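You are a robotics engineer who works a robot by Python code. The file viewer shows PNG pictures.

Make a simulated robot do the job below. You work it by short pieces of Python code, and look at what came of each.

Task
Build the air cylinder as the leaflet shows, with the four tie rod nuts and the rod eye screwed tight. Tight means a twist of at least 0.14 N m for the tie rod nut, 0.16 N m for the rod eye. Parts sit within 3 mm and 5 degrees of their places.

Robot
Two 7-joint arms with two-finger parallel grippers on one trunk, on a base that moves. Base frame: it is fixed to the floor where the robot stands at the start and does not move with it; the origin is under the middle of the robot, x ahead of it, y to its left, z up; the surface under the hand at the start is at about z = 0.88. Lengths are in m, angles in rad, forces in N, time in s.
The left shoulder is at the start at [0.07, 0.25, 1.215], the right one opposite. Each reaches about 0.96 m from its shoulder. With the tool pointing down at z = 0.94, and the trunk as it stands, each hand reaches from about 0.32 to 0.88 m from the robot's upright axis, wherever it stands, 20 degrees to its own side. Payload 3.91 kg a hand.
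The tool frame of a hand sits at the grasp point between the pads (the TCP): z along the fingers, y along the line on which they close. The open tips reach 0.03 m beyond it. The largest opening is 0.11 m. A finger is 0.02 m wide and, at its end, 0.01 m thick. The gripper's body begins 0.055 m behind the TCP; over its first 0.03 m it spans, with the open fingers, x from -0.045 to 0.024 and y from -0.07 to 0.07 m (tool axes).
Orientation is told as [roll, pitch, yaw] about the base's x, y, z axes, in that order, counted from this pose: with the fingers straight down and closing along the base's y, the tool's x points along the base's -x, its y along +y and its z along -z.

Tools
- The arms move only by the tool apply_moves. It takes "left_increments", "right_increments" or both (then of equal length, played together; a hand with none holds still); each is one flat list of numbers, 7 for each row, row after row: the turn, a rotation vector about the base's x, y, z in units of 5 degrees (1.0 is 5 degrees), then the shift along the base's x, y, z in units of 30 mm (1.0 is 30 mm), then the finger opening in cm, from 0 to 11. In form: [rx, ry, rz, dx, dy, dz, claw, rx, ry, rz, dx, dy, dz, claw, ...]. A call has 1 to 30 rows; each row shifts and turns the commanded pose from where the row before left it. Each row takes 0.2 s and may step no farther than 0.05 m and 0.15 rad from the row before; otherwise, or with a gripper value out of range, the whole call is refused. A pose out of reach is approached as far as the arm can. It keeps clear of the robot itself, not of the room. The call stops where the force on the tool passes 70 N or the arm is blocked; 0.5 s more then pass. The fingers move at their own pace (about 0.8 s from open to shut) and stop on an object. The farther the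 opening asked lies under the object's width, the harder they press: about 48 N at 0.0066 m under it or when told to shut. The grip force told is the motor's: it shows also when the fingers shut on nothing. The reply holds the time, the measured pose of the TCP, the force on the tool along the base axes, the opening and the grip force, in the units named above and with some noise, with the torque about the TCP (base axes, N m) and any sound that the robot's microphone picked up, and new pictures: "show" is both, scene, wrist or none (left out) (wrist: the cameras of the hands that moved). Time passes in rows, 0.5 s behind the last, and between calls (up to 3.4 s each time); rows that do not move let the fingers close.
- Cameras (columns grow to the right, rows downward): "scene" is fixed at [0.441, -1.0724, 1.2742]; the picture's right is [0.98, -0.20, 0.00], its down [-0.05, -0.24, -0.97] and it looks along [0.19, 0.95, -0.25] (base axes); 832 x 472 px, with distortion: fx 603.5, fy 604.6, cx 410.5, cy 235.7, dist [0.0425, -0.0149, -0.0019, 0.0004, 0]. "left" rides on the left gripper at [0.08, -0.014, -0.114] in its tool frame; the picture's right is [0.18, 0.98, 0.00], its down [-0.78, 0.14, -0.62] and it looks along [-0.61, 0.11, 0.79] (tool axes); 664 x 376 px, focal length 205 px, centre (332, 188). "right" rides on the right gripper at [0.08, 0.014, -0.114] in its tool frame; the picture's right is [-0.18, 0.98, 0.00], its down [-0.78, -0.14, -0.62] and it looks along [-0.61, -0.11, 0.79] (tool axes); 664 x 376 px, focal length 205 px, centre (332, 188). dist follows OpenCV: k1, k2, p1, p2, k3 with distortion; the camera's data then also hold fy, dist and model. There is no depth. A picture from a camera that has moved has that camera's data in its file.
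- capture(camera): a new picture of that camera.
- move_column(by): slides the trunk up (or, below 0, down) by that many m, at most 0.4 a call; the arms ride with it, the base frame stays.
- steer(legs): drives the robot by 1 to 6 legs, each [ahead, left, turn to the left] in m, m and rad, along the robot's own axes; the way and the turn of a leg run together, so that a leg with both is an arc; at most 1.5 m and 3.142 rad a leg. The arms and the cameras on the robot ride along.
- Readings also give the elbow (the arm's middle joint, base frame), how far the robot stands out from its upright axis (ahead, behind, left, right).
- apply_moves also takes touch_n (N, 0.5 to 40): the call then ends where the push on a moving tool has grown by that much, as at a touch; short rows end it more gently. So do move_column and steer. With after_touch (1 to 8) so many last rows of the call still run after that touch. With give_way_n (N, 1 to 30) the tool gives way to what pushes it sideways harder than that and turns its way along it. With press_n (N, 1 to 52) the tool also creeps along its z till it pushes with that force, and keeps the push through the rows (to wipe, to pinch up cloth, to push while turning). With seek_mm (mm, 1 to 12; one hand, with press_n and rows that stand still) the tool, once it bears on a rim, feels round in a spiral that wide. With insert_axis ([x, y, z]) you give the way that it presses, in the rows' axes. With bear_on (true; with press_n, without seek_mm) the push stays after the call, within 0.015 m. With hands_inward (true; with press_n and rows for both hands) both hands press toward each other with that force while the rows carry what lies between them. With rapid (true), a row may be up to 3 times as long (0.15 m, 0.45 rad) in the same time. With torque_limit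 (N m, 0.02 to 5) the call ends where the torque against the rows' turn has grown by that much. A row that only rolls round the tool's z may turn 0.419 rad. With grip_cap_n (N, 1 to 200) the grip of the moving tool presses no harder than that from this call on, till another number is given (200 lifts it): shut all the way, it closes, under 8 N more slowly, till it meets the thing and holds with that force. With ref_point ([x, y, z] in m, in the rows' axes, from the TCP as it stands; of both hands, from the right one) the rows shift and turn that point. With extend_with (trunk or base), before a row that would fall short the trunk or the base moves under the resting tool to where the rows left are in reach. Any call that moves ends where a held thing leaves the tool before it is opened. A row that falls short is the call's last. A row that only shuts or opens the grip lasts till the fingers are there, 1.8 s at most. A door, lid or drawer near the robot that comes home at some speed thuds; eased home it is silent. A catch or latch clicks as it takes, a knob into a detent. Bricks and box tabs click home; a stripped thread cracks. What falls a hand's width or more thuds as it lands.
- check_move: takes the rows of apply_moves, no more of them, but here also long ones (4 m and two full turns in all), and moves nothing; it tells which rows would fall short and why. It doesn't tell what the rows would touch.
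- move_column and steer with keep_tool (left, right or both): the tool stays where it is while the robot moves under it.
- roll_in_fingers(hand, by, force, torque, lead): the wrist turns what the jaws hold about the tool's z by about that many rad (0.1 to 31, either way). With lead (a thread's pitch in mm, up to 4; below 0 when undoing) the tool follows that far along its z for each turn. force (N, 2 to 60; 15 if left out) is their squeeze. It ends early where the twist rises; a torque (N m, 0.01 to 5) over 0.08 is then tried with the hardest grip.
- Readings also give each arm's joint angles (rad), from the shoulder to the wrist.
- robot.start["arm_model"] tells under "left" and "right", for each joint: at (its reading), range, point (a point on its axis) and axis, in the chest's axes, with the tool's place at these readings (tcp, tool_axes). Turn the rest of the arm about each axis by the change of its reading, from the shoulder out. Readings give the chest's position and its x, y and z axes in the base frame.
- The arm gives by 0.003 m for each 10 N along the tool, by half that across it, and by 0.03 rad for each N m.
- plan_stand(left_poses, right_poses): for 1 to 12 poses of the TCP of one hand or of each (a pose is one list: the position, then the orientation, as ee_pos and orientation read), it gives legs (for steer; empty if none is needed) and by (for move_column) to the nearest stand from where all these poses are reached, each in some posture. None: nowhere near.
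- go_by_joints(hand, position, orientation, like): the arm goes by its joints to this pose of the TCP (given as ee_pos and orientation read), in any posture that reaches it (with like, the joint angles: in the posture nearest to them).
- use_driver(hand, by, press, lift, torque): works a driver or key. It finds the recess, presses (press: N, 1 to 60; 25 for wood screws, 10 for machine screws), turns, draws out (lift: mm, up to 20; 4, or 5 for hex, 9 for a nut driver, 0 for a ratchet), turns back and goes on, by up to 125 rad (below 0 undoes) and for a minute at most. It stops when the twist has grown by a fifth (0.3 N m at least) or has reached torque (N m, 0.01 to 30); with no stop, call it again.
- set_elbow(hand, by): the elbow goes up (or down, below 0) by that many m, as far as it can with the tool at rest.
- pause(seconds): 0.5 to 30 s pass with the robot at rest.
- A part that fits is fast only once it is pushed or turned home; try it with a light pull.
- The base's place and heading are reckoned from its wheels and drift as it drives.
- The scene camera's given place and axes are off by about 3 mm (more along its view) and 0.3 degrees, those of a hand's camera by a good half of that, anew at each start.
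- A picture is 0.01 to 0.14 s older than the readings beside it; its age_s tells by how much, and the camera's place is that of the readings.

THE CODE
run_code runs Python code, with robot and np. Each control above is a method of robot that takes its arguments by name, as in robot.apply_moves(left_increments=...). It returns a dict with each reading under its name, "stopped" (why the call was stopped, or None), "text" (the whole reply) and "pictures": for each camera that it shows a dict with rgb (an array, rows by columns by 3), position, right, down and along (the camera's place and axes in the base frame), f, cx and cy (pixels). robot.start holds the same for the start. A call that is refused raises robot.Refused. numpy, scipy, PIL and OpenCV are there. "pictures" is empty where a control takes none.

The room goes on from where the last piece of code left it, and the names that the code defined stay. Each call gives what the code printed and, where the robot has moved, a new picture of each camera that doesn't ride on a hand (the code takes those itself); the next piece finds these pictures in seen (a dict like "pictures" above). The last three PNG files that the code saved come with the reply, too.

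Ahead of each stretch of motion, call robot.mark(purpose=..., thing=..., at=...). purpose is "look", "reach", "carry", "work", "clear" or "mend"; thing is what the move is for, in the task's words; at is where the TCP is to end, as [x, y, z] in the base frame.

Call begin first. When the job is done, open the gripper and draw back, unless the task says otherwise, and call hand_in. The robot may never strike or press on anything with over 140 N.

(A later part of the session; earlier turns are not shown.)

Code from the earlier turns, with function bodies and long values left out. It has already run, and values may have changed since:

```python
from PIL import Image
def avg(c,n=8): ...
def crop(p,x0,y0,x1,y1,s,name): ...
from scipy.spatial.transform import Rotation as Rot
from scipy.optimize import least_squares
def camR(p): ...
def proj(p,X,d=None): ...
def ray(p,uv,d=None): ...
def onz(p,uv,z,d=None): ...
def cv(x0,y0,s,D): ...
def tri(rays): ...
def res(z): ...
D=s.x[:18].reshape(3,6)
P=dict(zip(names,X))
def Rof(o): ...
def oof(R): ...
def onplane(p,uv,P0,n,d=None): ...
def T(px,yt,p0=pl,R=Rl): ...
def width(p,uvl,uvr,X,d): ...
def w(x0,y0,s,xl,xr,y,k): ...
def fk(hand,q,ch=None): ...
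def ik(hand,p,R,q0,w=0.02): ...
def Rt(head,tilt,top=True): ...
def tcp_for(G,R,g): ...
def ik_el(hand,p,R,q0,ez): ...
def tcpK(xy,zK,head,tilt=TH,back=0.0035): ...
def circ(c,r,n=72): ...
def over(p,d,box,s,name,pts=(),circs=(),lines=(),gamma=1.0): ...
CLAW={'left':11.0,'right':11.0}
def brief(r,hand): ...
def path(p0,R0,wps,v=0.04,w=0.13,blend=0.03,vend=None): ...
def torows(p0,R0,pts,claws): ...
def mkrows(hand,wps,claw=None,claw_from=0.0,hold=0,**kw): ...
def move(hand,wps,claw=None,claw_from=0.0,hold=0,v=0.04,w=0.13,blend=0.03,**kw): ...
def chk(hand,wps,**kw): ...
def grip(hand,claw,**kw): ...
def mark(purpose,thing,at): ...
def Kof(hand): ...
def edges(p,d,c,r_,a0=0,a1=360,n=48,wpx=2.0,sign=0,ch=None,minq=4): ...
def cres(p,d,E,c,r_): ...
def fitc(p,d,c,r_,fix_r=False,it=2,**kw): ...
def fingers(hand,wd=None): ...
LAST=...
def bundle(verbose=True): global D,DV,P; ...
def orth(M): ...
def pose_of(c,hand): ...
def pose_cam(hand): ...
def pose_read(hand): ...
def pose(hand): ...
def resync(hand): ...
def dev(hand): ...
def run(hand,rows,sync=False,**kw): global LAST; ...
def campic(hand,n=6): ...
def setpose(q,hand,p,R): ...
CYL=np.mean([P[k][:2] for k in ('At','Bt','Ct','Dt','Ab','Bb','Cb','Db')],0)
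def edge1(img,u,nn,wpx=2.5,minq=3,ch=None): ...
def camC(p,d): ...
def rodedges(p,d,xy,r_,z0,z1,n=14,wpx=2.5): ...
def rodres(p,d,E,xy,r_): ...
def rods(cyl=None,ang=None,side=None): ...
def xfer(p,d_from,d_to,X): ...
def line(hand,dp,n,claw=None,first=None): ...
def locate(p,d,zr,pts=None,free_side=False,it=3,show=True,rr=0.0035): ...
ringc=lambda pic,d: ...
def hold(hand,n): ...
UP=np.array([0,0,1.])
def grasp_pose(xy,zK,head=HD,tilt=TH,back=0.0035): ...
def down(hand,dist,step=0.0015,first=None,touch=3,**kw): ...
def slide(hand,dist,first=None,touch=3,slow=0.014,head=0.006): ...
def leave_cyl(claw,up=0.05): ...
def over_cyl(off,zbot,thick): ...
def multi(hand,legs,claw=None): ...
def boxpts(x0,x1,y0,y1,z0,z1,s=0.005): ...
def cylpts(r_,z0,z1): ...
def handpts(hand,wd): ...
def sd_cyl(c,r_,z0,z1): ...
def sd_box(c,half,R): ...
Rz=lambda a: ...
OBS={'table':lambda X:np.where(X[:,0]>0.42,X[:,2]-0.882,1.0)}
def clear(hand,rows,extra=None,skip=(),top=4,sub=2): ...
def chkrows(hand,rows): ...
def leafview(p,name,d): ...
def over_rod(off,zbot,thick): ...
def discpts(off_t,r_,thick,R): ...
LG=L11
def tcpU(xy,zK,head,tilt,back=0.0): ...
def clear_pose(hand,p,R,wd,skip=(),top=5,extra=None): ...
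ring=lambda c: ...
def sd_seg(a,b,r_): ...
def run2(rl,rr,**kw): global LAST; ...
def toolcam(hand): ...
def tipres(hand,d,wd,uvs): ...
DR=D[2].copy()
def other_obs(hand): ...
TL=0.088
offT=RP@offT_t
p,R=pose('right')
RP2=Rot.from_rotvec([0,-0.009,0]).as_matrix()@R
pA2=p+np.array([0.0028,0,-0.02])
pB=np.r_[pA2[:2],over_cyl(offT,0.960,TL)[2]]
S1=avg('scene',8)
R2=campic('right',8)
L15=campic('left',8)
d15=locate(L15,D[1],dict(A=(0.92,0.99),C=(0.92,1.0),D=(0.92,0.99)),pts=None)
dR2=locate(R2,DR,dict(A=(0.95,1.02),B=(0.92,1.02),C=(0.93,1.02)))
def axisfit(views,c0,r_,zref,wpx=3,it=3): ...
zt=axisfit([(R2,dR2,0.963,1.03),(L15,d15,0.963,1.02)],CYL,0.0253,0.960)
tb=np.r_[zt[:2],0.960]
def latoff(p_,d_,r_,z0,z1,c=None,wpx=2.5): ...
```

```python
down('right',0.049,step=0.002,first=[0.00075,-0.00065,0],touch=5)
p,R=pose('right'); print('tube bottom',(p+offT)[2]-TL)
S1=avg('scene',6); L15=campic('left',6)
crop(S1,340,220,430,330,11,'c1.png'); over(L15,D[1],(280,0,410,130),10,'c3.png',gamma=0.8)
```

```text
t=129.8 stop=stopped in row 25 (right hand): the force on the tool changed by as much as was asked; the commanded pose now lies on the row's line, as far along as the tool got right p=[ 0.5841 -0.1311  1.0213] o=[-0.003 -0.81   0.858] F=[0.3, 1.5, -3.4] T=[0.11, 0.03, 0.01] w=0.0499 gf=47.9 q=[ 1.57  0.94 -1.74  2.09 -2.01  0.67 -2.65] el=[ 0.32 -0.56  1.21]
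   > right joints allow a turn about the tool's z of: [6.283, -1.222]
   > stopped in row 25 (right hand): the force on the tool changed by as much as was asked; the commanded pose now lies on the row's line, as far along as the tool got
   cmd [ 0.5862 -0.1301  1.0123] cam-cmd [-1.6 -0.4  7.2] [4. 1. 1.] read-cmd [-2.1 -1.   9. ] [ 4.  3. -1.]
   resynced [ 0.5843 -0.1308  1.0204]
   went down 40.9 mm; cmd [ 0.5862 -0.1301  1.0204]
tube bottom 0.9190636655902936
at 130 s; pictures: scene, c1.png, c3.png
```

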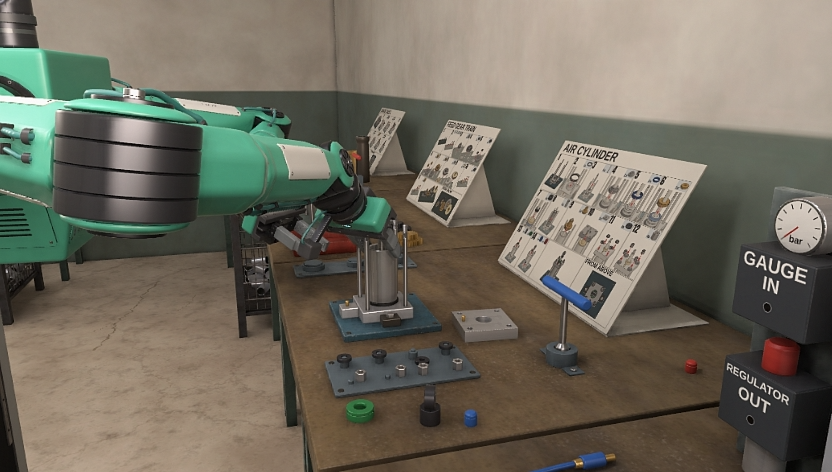

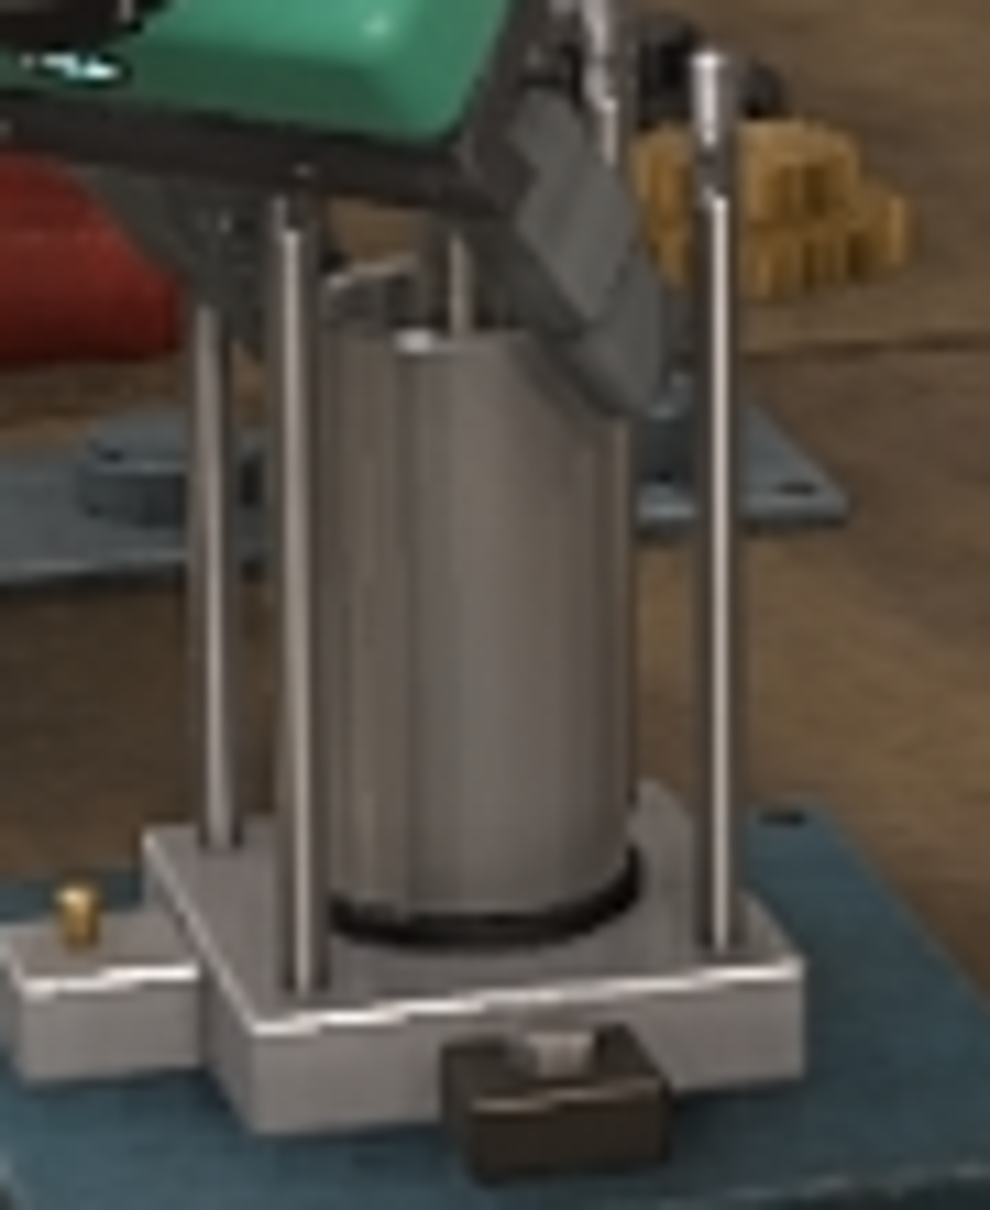

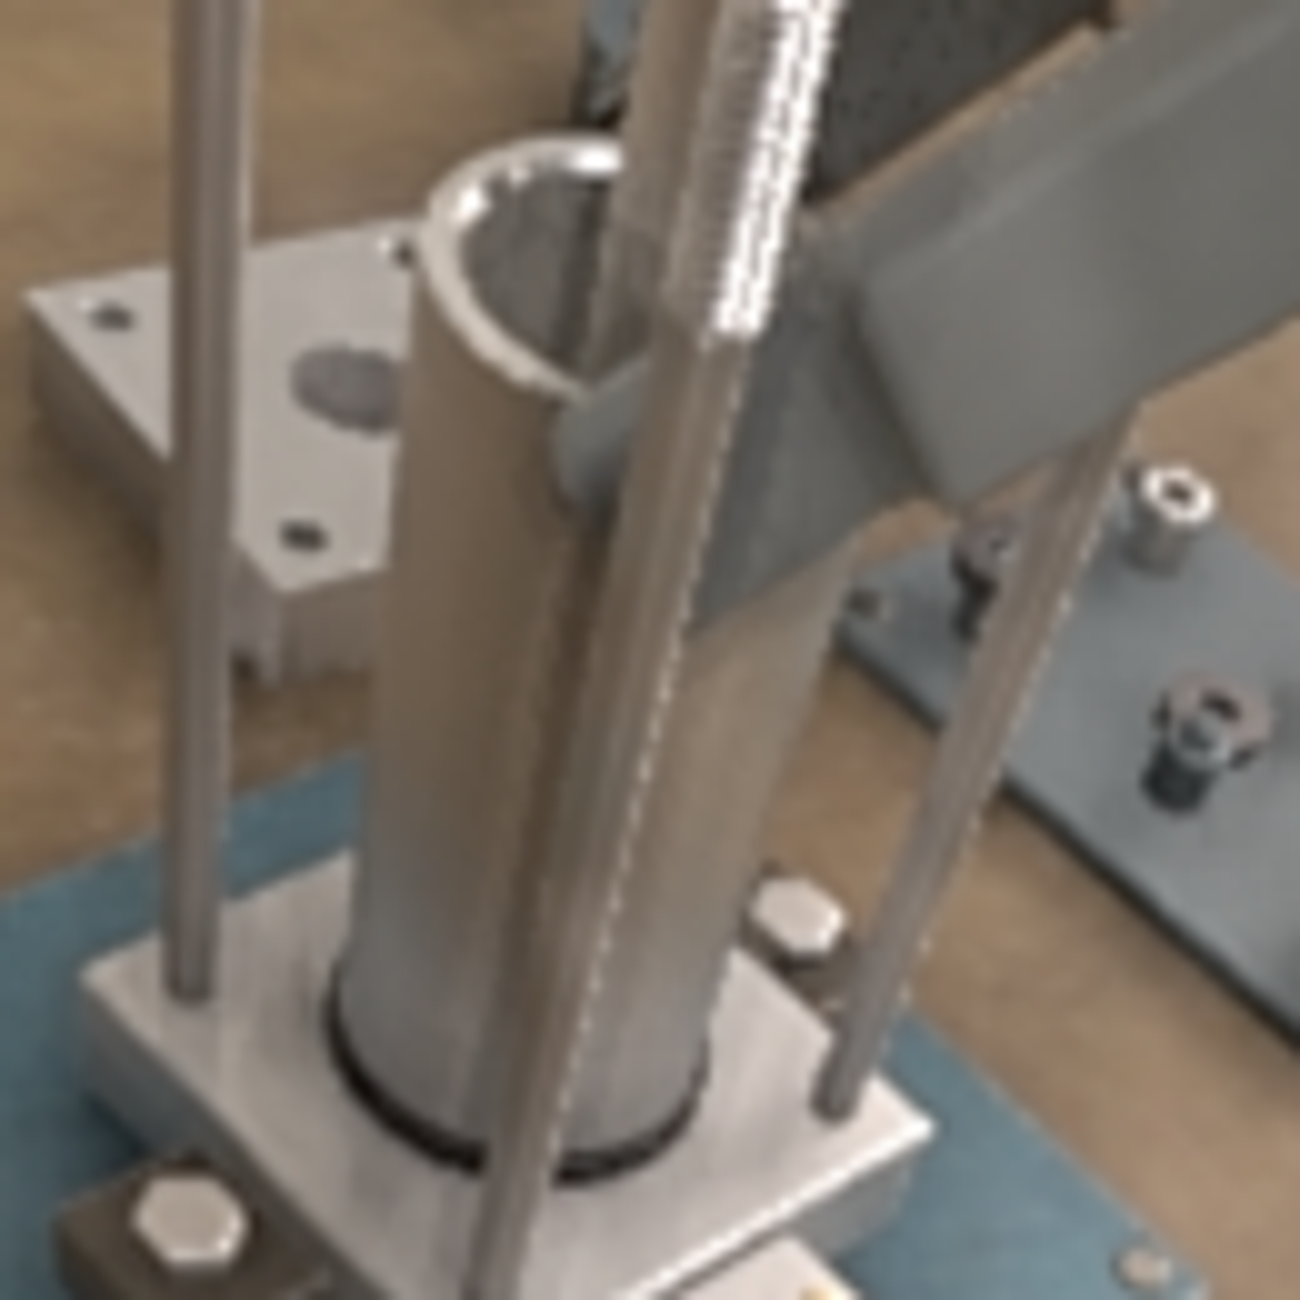

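```python
p0,R0_=pose('right')
mark('work','tube',p0-UP*0.004)
down('right',0.005,step=0.001,touch=10)
r=robot.pause(seconds=0.5); print(r['right_ft_force'],r['right_torque'],r['right_ee_pos']); print(r['text'][-200:])
L=campic('left'); crop(L,150,60,520,376,3,'a.png')
S=avg('scene'); crop(S,300,150,480,360,5,'b.png')
```

```text
t=131.3 stop=stopped in row 5 (right hand): the force on the tool changed by as much as was asked; the commanded pose now lies on the row's line, as far along as the tool got right p=[ 0.5839 -0.1311  1.0212] o=[-0.004 -0.812  0.861] F=[-1.0, 0.5, 0.0] T=[0.14, -0.05, 0.02] w=0.0499 gf=47.5 q=[ 1.57  0.94 -1.74  2.09 -2.01  0.67 -2.65] el=[ 0.32 -0.56  1.21]
   > right joints allow a turn about the tool's z of: [6.283, -1.222]
   > stopped in row 5 (right hand): the force on the tool changed by as much as was asked; the commanded pose now lies on the row's line, as far along as the tool got
   cmd [ 0.5862 -0.1301  1.0154] cam-cmd [-1.5  0.1  4.6] [ 7. -1. -0.] read-cmd [-2.3 -1.   5.8] [5. 1. 1.]
   resynced [ 0.5843 -0.1305  1.0206]
   went down -0.2 mm; cmd [ 0.5862 -0.1301  1.0206]
[-0.9, 0.7, -0.3] [0.1, -0.04, 0.04] [0.5839, -0.1311, 1.0212]
 x, y, heading: [0.0002, -0.0015, 0.004]
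stands out: [0.628, 0.29, 0.537, 0.634]
chest position: [0.0035, -0.0005, 1.2116]
chest axes: [[1.0, 0.0, -0.0036], [0.0, 1.0, 0.0004], [0.0036, -0.0004, 1.0]]
at 132 s; pictures: scene, a.png, b.png
```

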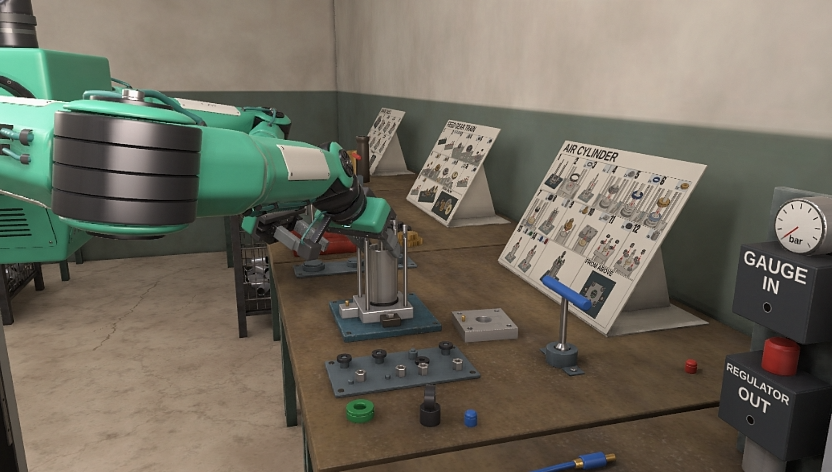

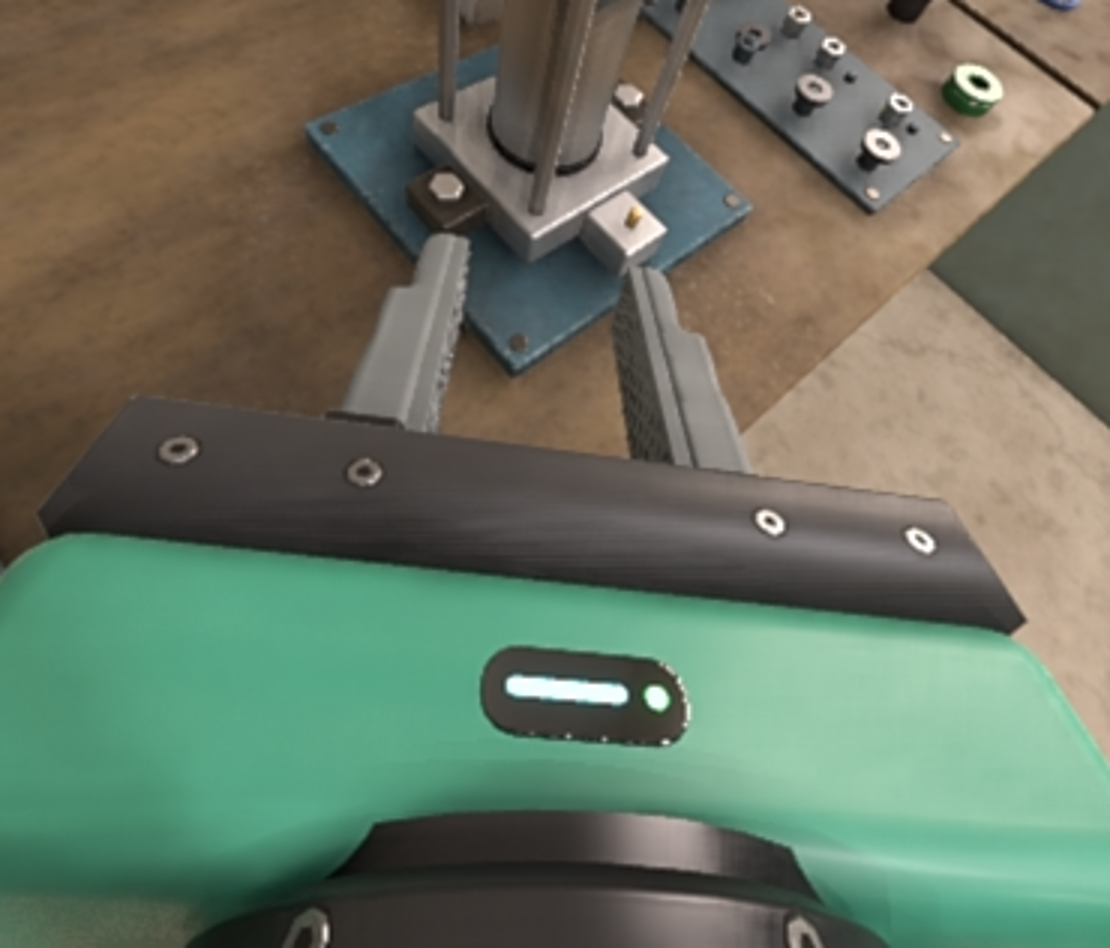

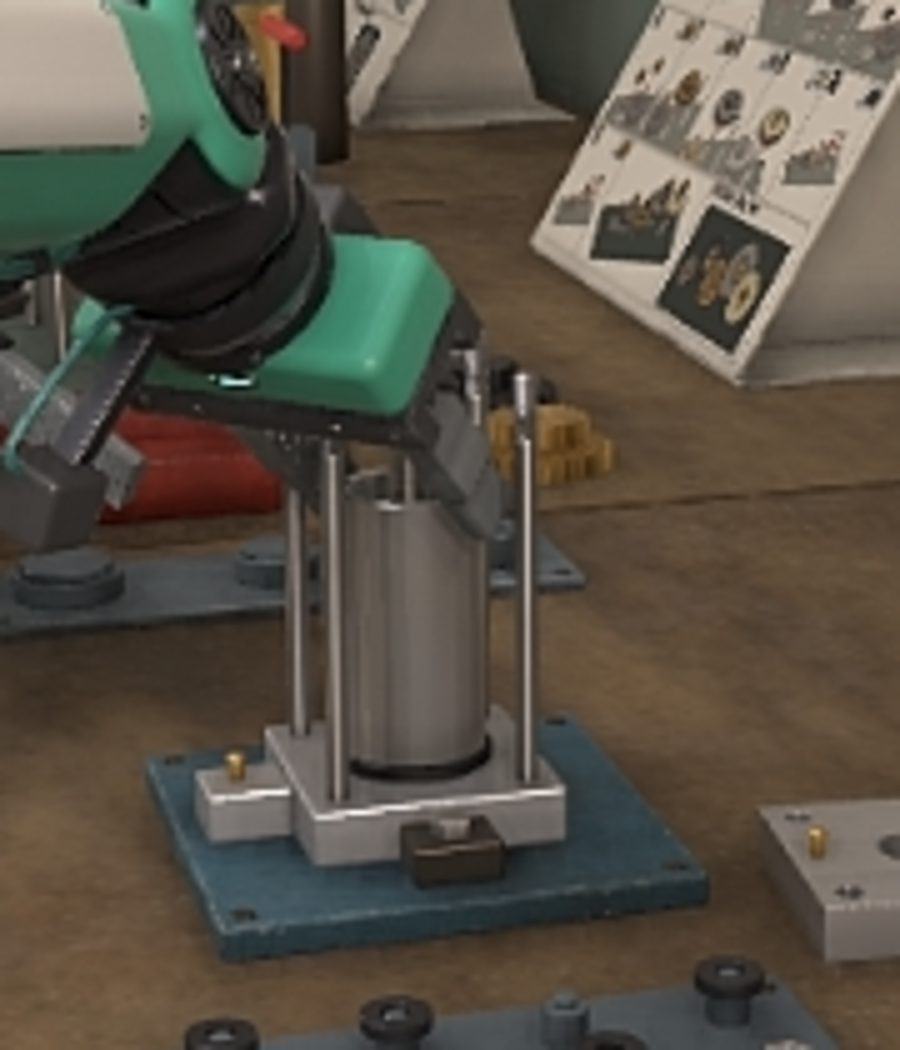

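```python
OBS['tube']=sd_cyl(CYL,0.0253,0.916,1.004)
OBS['lefthand']=other_obs('left')
p0,R0_=pose('right')
def Rtd(yaw): return Rt(yaw,0,False)
print(Rtd(0))
FC=np.array([0.7476,-0.198]); FY=-1.85
ph=np.r_[FC,0.8986+0.03+0.022]
wps=[(p0-R0_[:,2]*0.055,None),(np.array([0.56,-0.205,1.115]),Rt(30,28,False)),(np.array([0.70,-0.215,1.105]),Rtd(FY)),(ph+UP*0.05,None),(ph,None)]
CL=CLAW['right']; CLAW['right']=5.5
rows=mkrows('right',wps,claw=10.6,claw_from=0.4,blend=0.04)
wd=LAST['right_grip_width']; LAST['right_grip_width']=0.055
clear('right',rows,top=8); LAST['right_grip_width']=wd
CLAW['right']=CL
chkrows('right',rows)
crop(LG,200,0,520,200,3.5,'a.png')
```

```text
[[-1. -0.  0.]
 [-0.  1.  0.]
 [-0.  0. -1.]]
clearance: [(('tip', 'tieB'), np.float64(0.4), 0), (('tip', 'tube'), np.float64(0.8), 0), (('tip', 'tieC'), np.float64(5.0), 0), (('finger', 'tieC'), np.float64(7.5), 0), (('finger', 'tieB'), np.float64(7.6), 0), (('tip', 'tieA'), np.float64(11.4), 3), (('cam', 'tieB'), np.float64(14.9), 16), (('finger', 'tube'), np.float64(16.7), 0)] of 17
every row is in reach
at 132 s; pictures: scene, a.png
```

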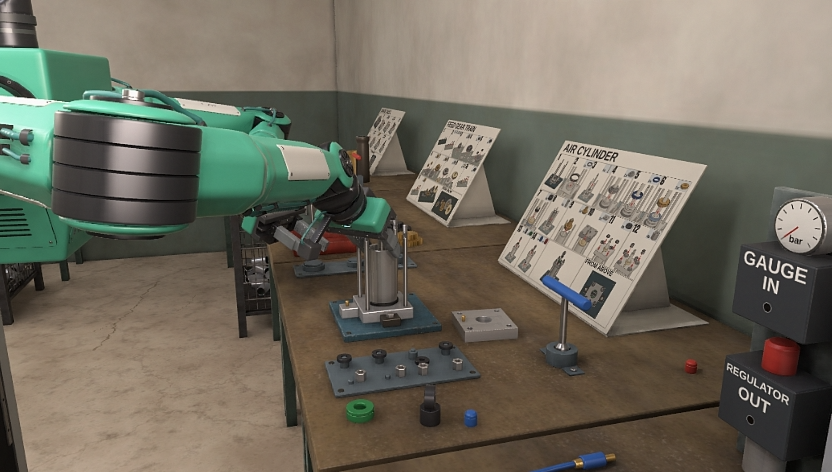

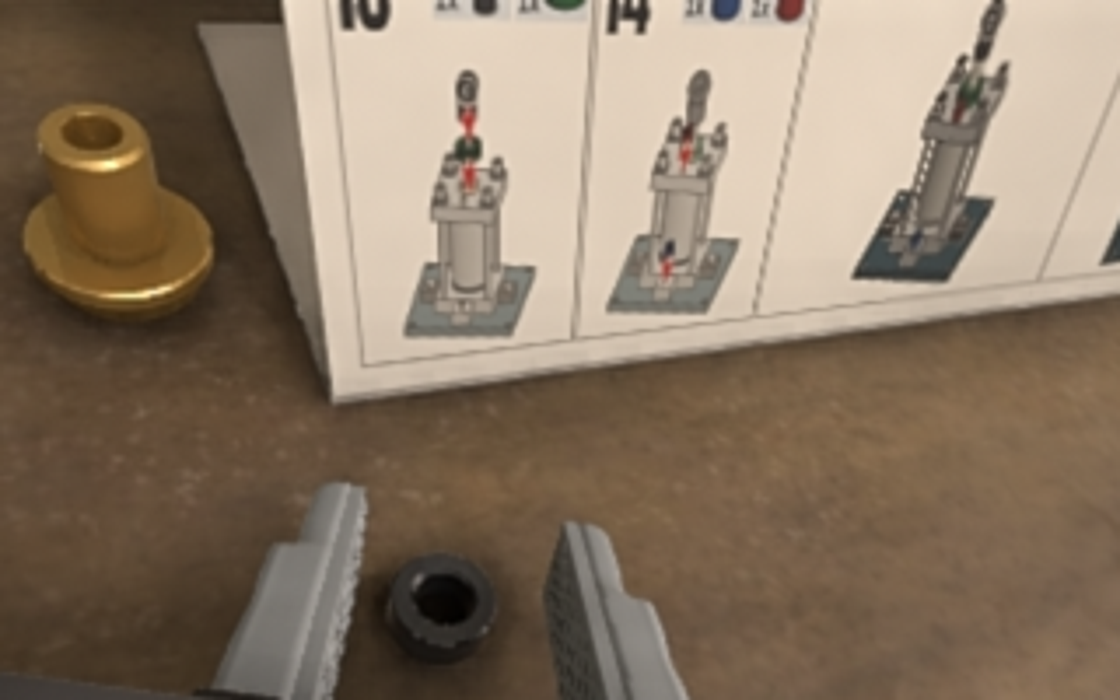

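```python
G=P['gland'].copy()
c,r_=fitc(LG,D[1],G,0.012)
for zf in (0.893,0.896):
    fitc(LG,D[1],np.r_[c[:2],zf],0.025,a0=60,a1=330)
over(LG,D[1],(190,10,290,110),9,'a.png',circs=[(c,r_),(np.r_[c[:2],0.896],0.025),(np.r_[c[:2],0.896],0.012),(np.r_[c[:2],0.882],0.02)])
OBS.pop('lefthand')
for hd in (-5,0,5,10):
    pg,Rg=grasp_pose(G[:2],0.900,hd)
    print(hd,pg,clear_pose('left',pg,Rg,0.045))
pg,Rg=grasp_pose(G[:2],0.900,5)
hg=np.array([np.cos(np.radians(5)),np.sin(np.radians(5)),0])
wl=[(np.array([0.55,0.09,1.02]),Rt(-25,64)),(np.array([0.80,0.185,1.0]),Rg),(pg-hg*0.03+UP*0.022,None)]
rl=mkrows('left',wl,claw=4.5,blend=0.06); clear('left',rl); chkrows('left',rl)
```

```text
fit [0.952  0.1997 0.923 ] dia 25.91 n 48 med res mm 0.279
fit [0.9567 0.2002 0.893 ] dia 50.27 n 22 med res mm 0.319
fit [0.9534 0.1999 0.896 ] dia 49.33 n 48 med res mm 0.128
-5 [0.9341 0.2017 0.9221] [(6.5, 'finger', 'leaflet'), (13.4, 'tip', 'leaflet'), (18.0, 'tip', 'table'), (24.2, 'palm', 'table'), (28.9, 'finger', 'table')]
0 [0.934  0.2    0.9221] [(4.8, 'finger', 'leaflet'), (13.0, 'tip', 'leaflet'), (18.0, 'tip', 'table'), (24.2, 'palm', 'table'), (28.9, 'finger', 'table')]
5 [0.934  0.1983 0.9221] [(3.2, 'finger', 'leaflet'), (13.4, 'tip', 'leaflet'), (18.0, 'tip', 'table'), (24.2, 'palm', 'table'), (28.9, 'finger', 'table')]
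10 [0.9341 0.1967 0.9221] [(-0.1, 'finger', 'leaflet'), (14.6, 'tip', 'leaflet'), (18.0, 'tip', 'table'), (24.2, 'palm', 'table'), (28.9, 'finger', 'table')]
clearance: [(('tip', 'leaflet'), np.float64(10.1), 14), (('finger', 'leaflet'), np.float64(18.6), 14), (('tip', 'table'), np.float64(40.0), 14), (('palm', 'table'), np.float64(46.2), 14)] of 15
every row is in reach
at 132 s; pictures: scene, a.png
```

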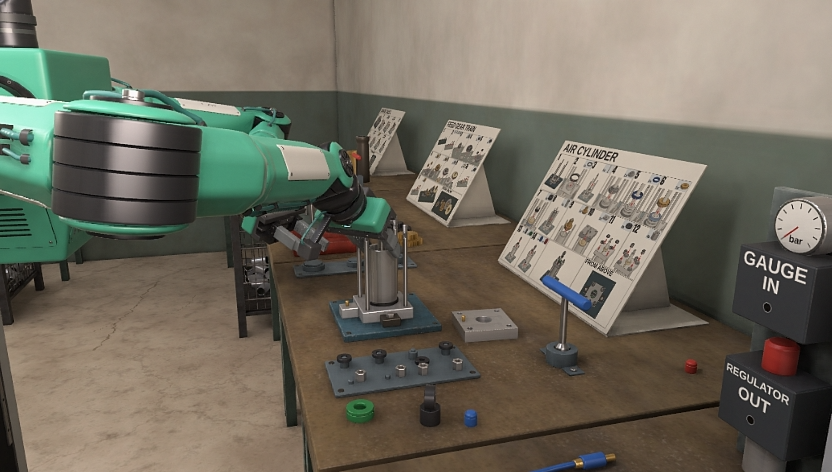

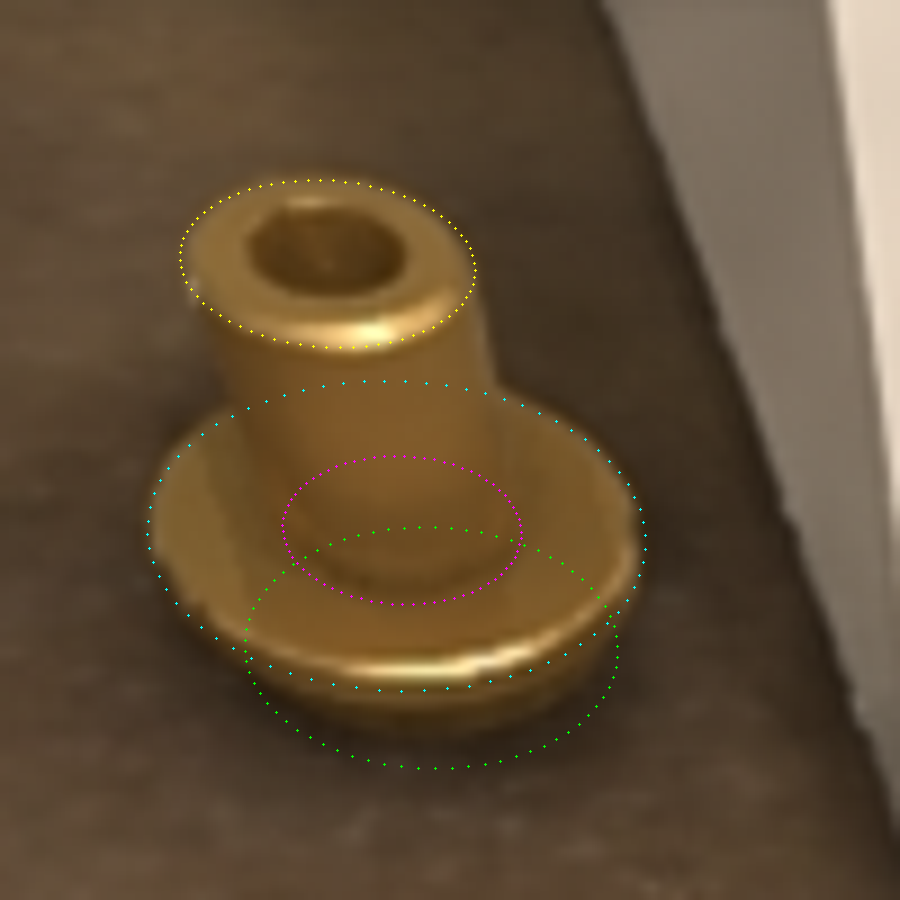

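```python
p0,R0_=pose('right')
mark('clear','tube',p0-R0_[:,2]*0.055)
grip('right',5.4)
wps=[(p0-R0_[:,2]*0.055,None),(np.array([0.56,-0.21,1.118]),Rt(30,28,False)),(np.array([0.715,-0.22,1.11]),Rtd(FY)),(ph+UP*0.06,None),(ph+UP*0.012,None)]
mark('reach','front cap',ph+UP*0.012)
move('right',wps,claw=10.6,claw_from=0.4,blend=0.04)
HG=-8
pg,Rg=grasp_pose(G[:2],0.901,HG); hg=np.array([np.cos(np.radians(HG)),np.sin(np.radians(HG)),0])
wl=[(np.array([0.55,0.09,1.02]),Rt(-28,64)),(np.array([0.80,0.21,1.0]),Rg),(pg-hg*0.028+UP*0.02,None)]
rl=mkrows('left',wl,claw=4.2,blend=0.06); clear('left',rl)
mark('reach','gland',wl[-1][0])
run('left',rl)
L=campic('left'); crop(L,220,60,440,240,5,'a.png')
RF=campic('right'); crop(RF,180,0,500,240,3.5,'b.png')
```

```text
t=132.4 stop=None right p=[ 0.5841 -0.1301  1.0204] o=[-0.008 -0.805  0.865] F=[0.1, 0.6, -0.6] T=[-0.03, 0.02, 0.04] w=0.0535 gf=0.1 q=[ 1.57  0.93 -1.74  2.08 -2.01  0.68 -2.65] el=[ 0.33 -0.56  1.21]
   > right joints allow a turn about the tool's z of: [6.283, -1.222]
   cmd [ 0.5862 -0.1301  1.0206] cam-cmd [-2.   1.5 -1. ] [-1.  2. -0.] read-cmd [-2.1 -0.  -0.2] [-2.  3.  2.]
t=136.4 stop=None right p=[ 0.7458 -0.1971  0.9613] o=[-0.001  0.003 -0.035] F=[-1.1, -0.3, 0.3] T=[0.0, 0.0, 0.01] w=0.1065 gf=0.1 q=[ 1.6   0.44 -1.81  1.11 -1.44  1.38 -2.45] el=[ 0.44 -0.4   1.22]
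   > right joints allow a turn about the tool's z of: [5.585, -0.524]
   cmd [ 0.7476 -0.198   0.9626] cam-cmd [-1.4  0.9 -2.2] [-1.  0. -2.] read-cmd [-1.8  0.9 -1.3] [-1.  3. -3.]
clearance: [(('tip', 'leaflet'), np.float64(16.0), 14), (('finger', 'leaflet'), np.float64(27.9), 14), (('tip', 'table'), np.float64(39.0), 14), (('palm', 'table'), np.float64(45.2), 14)] of 15
t=140.3 stop=None left p=[0.9061 0.2078 0.9454] o=[0.015 1.111 3.01 ] F=[0.3, 0.1, -0.5] T=[0.0, -0.02, 0.0] w=0.042 gf=0.1 q=[ 1.44  0.46 -1.85  1.05  0.4  -0.42 -1.72] el=[0.44 0.41 1.16]
   > left joints allow a turn about the tool's z of: [2.269, -5.934]
   cmd [0.9066 0.2065 0.9431] cam-cmd [ 0.4 -0.5 -0.7] [-5.  8. -6.] read-cmd [-0.5  1.3  2.3] [-6.  7. -5.]
at 140 s; pictures: scene, a.png, b.png
```

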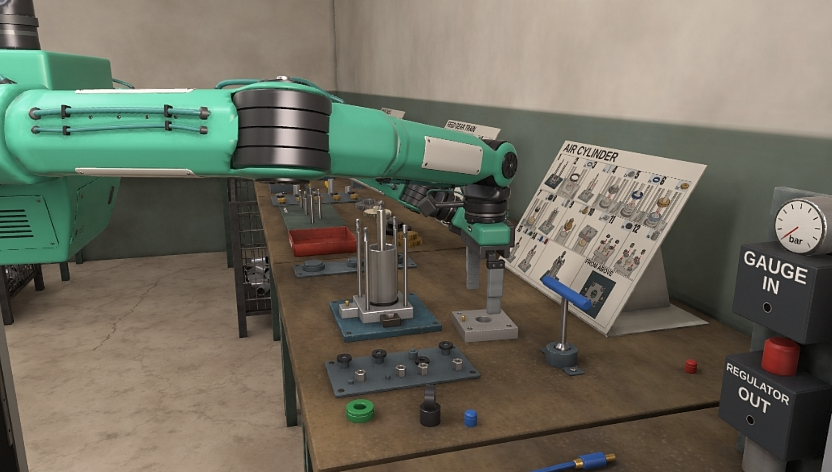

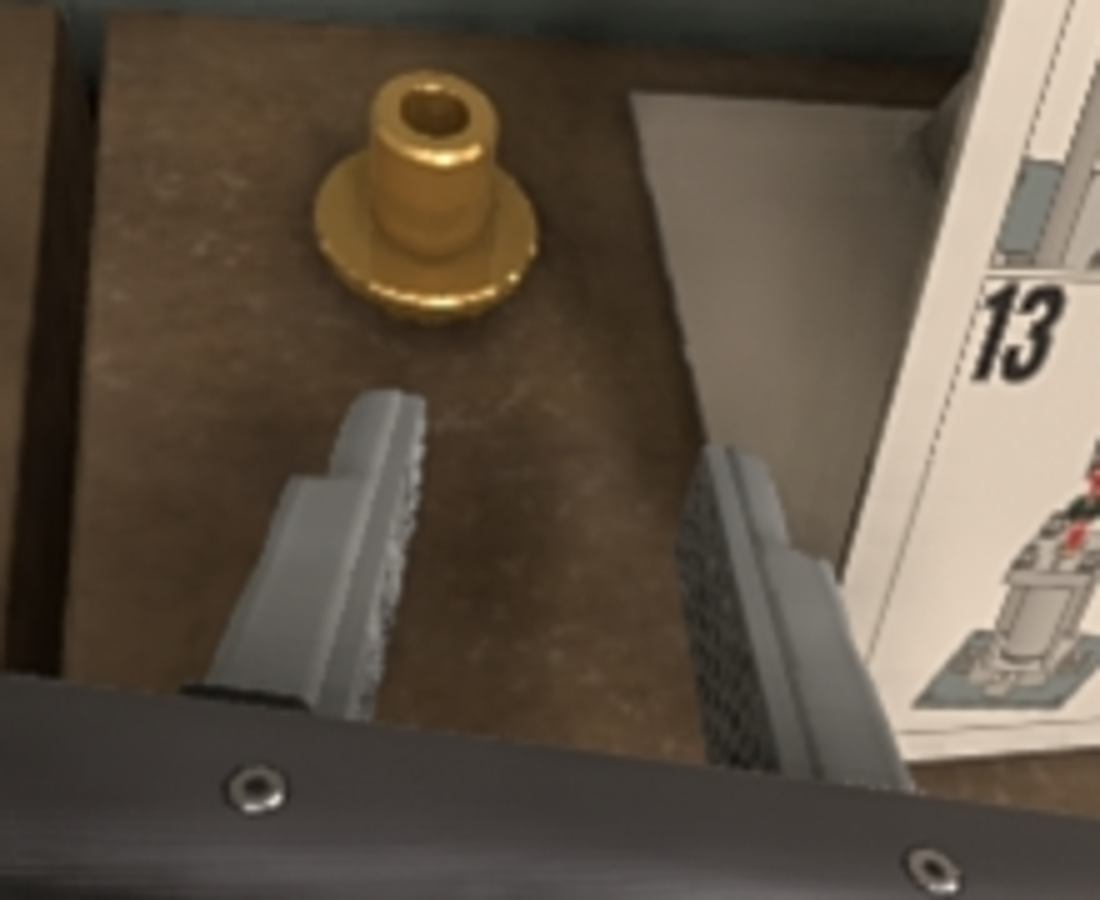

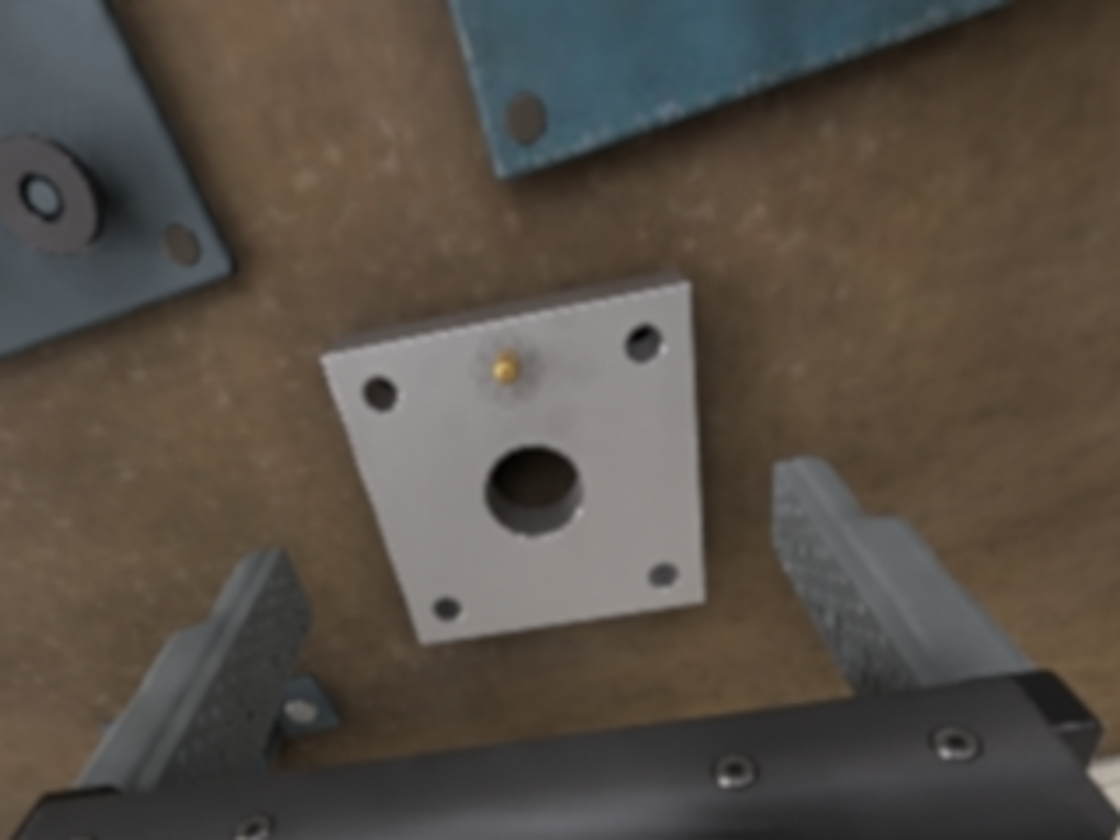

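```python
LGa=L
dl=D[1].copy()
Lg=dict(L); Lg['position']=L['given'][0]; Lg['right'],Lg['down'],Lg['along']=L['given'][1]
for nm,pp in (('cmd',L),('given',Lg)):
    uv=np.array([220+434/5,60+110/5]); uv0=np.array([190+326/9,10+252/9])
    X=tri([ray(pp,uv,dl),ray(LG,uv0,dl)]); print(nm,X)
    for z in (0.921,0.923,0.925):
        c=onz(pp,uv,z,dl); c,r_=fitc(pp,dl,c,0.0068,wpx=1.5)
c0=onz(Lg,uv,0.923,dl)
c1,r1=fitc(Lg,dl,c0,0.0125,a0=-100,a1=100)
c2,r2=fitc(Lg,dl,np.r_[c0[:2],0.897],0.025,a0=40,a1=320)
over(Lg,dl,(265,60,350,140),11,'a.png',circs=[(c1,r1),(np.r_[c1[:2],0.897],0.025),(np.r_[c1[:2],0.897],0.012),(np.r_[c1[:2],0.882],0.02)])
```

```text
cmd [1.1836 0.2165 0.7963]
fit [1.0265 0.2197 0.921 ] dia 14.01 n 48 med res mm 0.106
fit [1.0239 0.2199 0.923 ] dia 13.81 n 48 med res mm 0.119
fit [1.0213 0.22   0.925 ] dia 13.61 n 48 med res mm 0.115
given [1.1658 0.2148 0.8065]
fit [1.0245 0.2186 0.921 ] dia 13.79 n 48 med res mm 0.108
fit [1.0219 0.2188 0.923 ] dia 13.59 n 48 med res mm 0.123
fit [1.0194 0.2189 0.925 ] dia 13.41 n 48 med res mm 0.109
fit [1.0217 0.2186 0.923 ] dia 24.1 n 44 med res mm 0.059
fit [1.021  0.2188 0.897 ] dia 48.74 n 48 med res mm 0.13
at 140 s; pictures: a.png
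```

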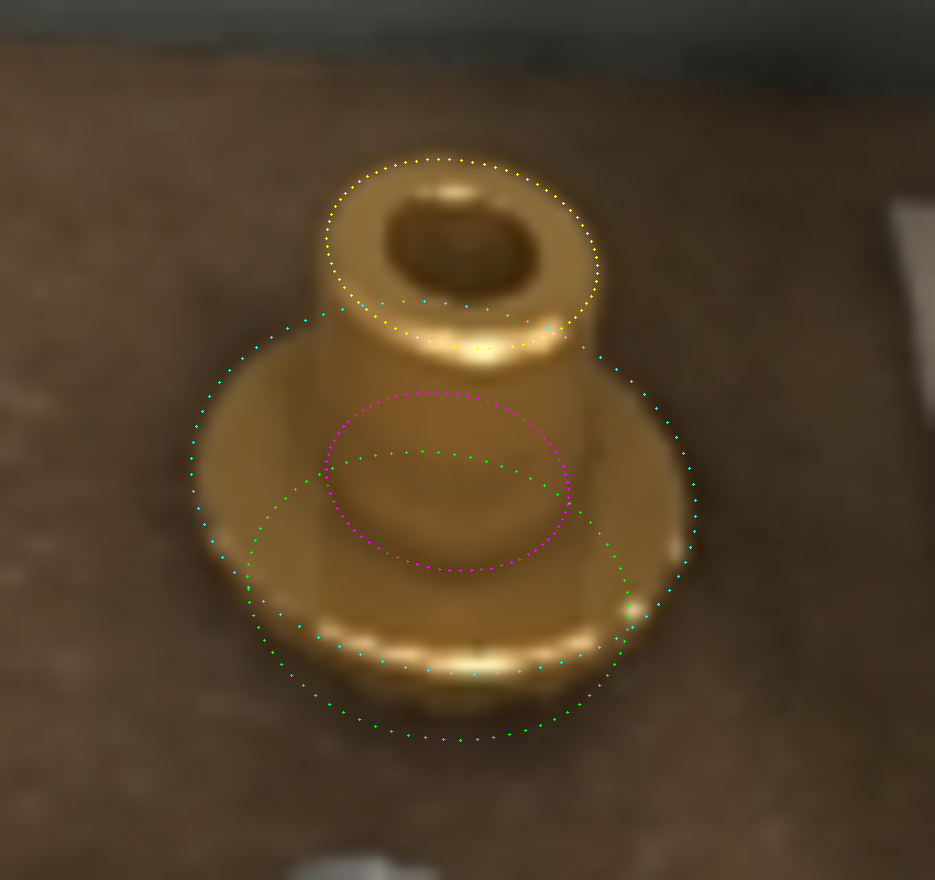

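```python
print('now  corner',onz(Lg,(220+900/5,60+760/5),0.882,dl),'far',onz(Lg,(220+630/5,60+93/5),0.882,dl))
print('then corner',onz(LG,(200+333/3.5,402/3.5),0.882,dl),'far',onz(LG,(200+198/3.5,25/3.5),0.882,dl))
print(LG['position'],LG['along'],Lg['position'],Lg['along'])
Image.fromarray(Lg['rgb']).resize((1328,752),Image.BICUBIC).save('a.png')
Image.fromarray(LG['rgb']).resize((1328,752),Image.BICUBIC).save('b.png')
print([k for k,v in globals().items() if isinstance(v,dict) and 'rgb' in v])
```

```text
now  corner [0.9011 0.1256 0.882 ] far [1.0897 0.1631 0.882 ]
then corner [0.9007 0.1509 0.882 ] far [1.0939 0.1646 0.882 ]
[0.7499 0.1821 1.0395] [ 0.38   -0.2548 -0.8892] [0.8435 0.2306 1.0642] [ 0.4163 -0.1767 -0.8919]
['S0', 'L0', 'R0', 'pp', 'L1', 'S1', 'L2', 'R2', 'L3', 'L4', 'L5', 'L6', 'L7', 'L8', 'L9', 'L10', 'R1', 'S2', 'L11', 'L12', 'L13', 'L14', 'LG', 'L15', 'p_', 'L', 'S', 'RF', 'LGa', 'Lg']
at 140 s; pictures: a.png, b.png
```

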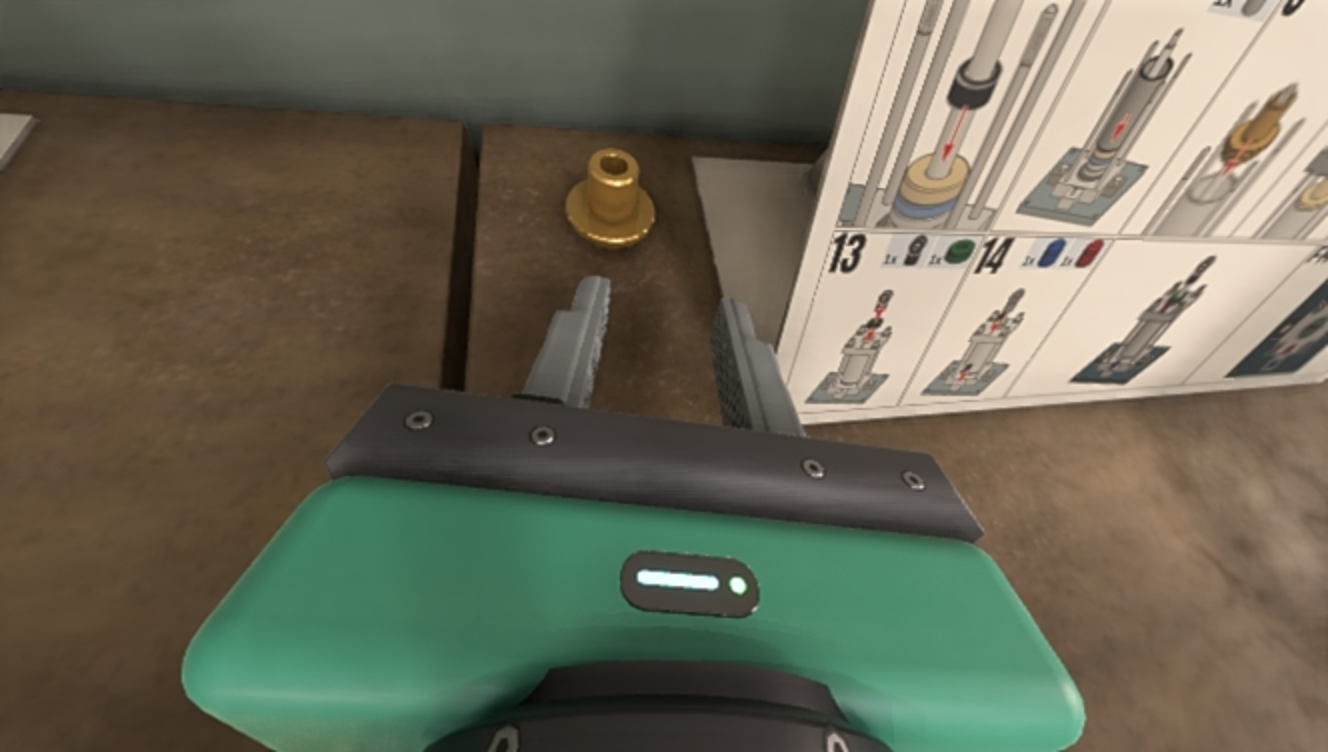

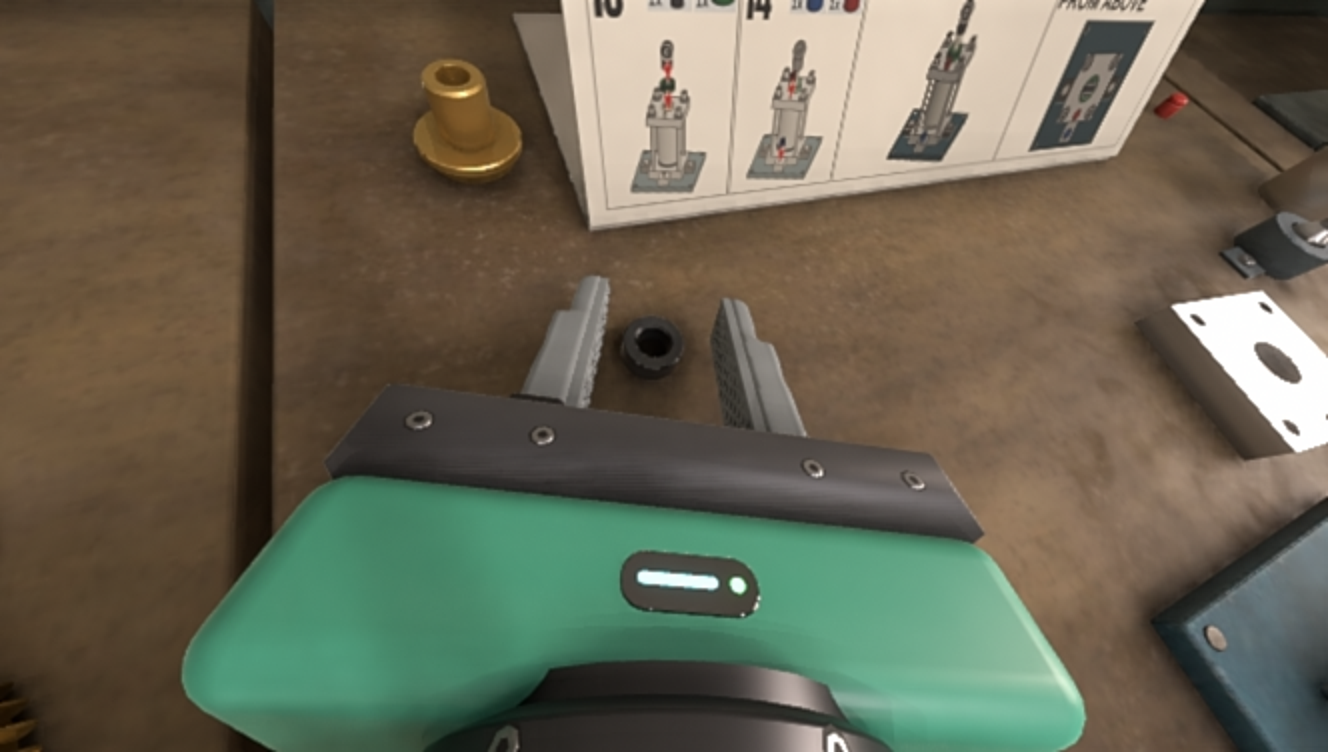

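```python
G=np.array([1.0217,0.2188,0.923]); P['gland']=G.copy()
for hd,tl in ((-3,64),(-3,72),(0,78)):
    pg,Rg=grasp_pose(G[:2],0.901,hd,tl)
    print(hd,tl,pg,clear_pose('left',pg,Rg,0.042,top=3)); chk('left',[(pg,Rg)])
pg,Rg=grasp_pose(G[:2],0.901,-3,64)
print(robot.plan_stand(left_poses=[[*map(float,pg),*map(float,oof(Rg))]]))
S=avg('scene')
over(S,D[0],(300,270,720,450),3,'a.png',pts=[P[k] for k in ('w1','w2','w3','w4','n1','n2','n3','n4','green','bcap','rcap','fc','port1','port2')])
```

```text
-3 64 [1.0027 0.2208 0.9231] [(-3.2, 'palm', 'leaflet'), (19.0, 'tip', 'table'), (25.2, 'palm', 'table')]
5 rows: left hand would fall short: row 4, 5 (row 4: the arm is stretched; short by 0.008 m and 0.0 rad; the last pose is in reach with the trunk moved by -0.1 m; with extend_with the robot looks for a place from which the rows are in reach)
-3 72 [0.9998 0.2209 0.9198] [(-2.0, 'palm', 'leaflet'), (12.3, 'palm', 'table'), (19.0, 'tip', 'table')]
5 rows: left hand would fall short: row 5 (row 5: the arm is stretched; short by 0.012 m and 0.017 rad; the last pose is in reach with the trunk moved by -0.05 m; with extend_with the robot looks for a place from which the rows are in reach)
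0 78 [0.9979 0.2198 0.917 ] [(-3.9, 'palm', 'leaflet'), (2.6, 'palm', 'table'), (17.9, 'wrist', 'table')]
5 rows: left hand would fall short: row 4, 5 (row 4: the arm is stretched; short by 0.004 m and 0.017 rad; the last pose is in reach with the trunk moved by -0.05 m; with extend_with the robot looks for a place from which the rows are in reach)
{'stopped': None, 'text': 'legs: [[0.225, 0.0, 0.0]]\nby: 0.0', 'legs': [[0.225, 0.0, 0.0]], 'by': 0.0, 'pictures': {}}
at 140 s; pictures: scene, a.png
```

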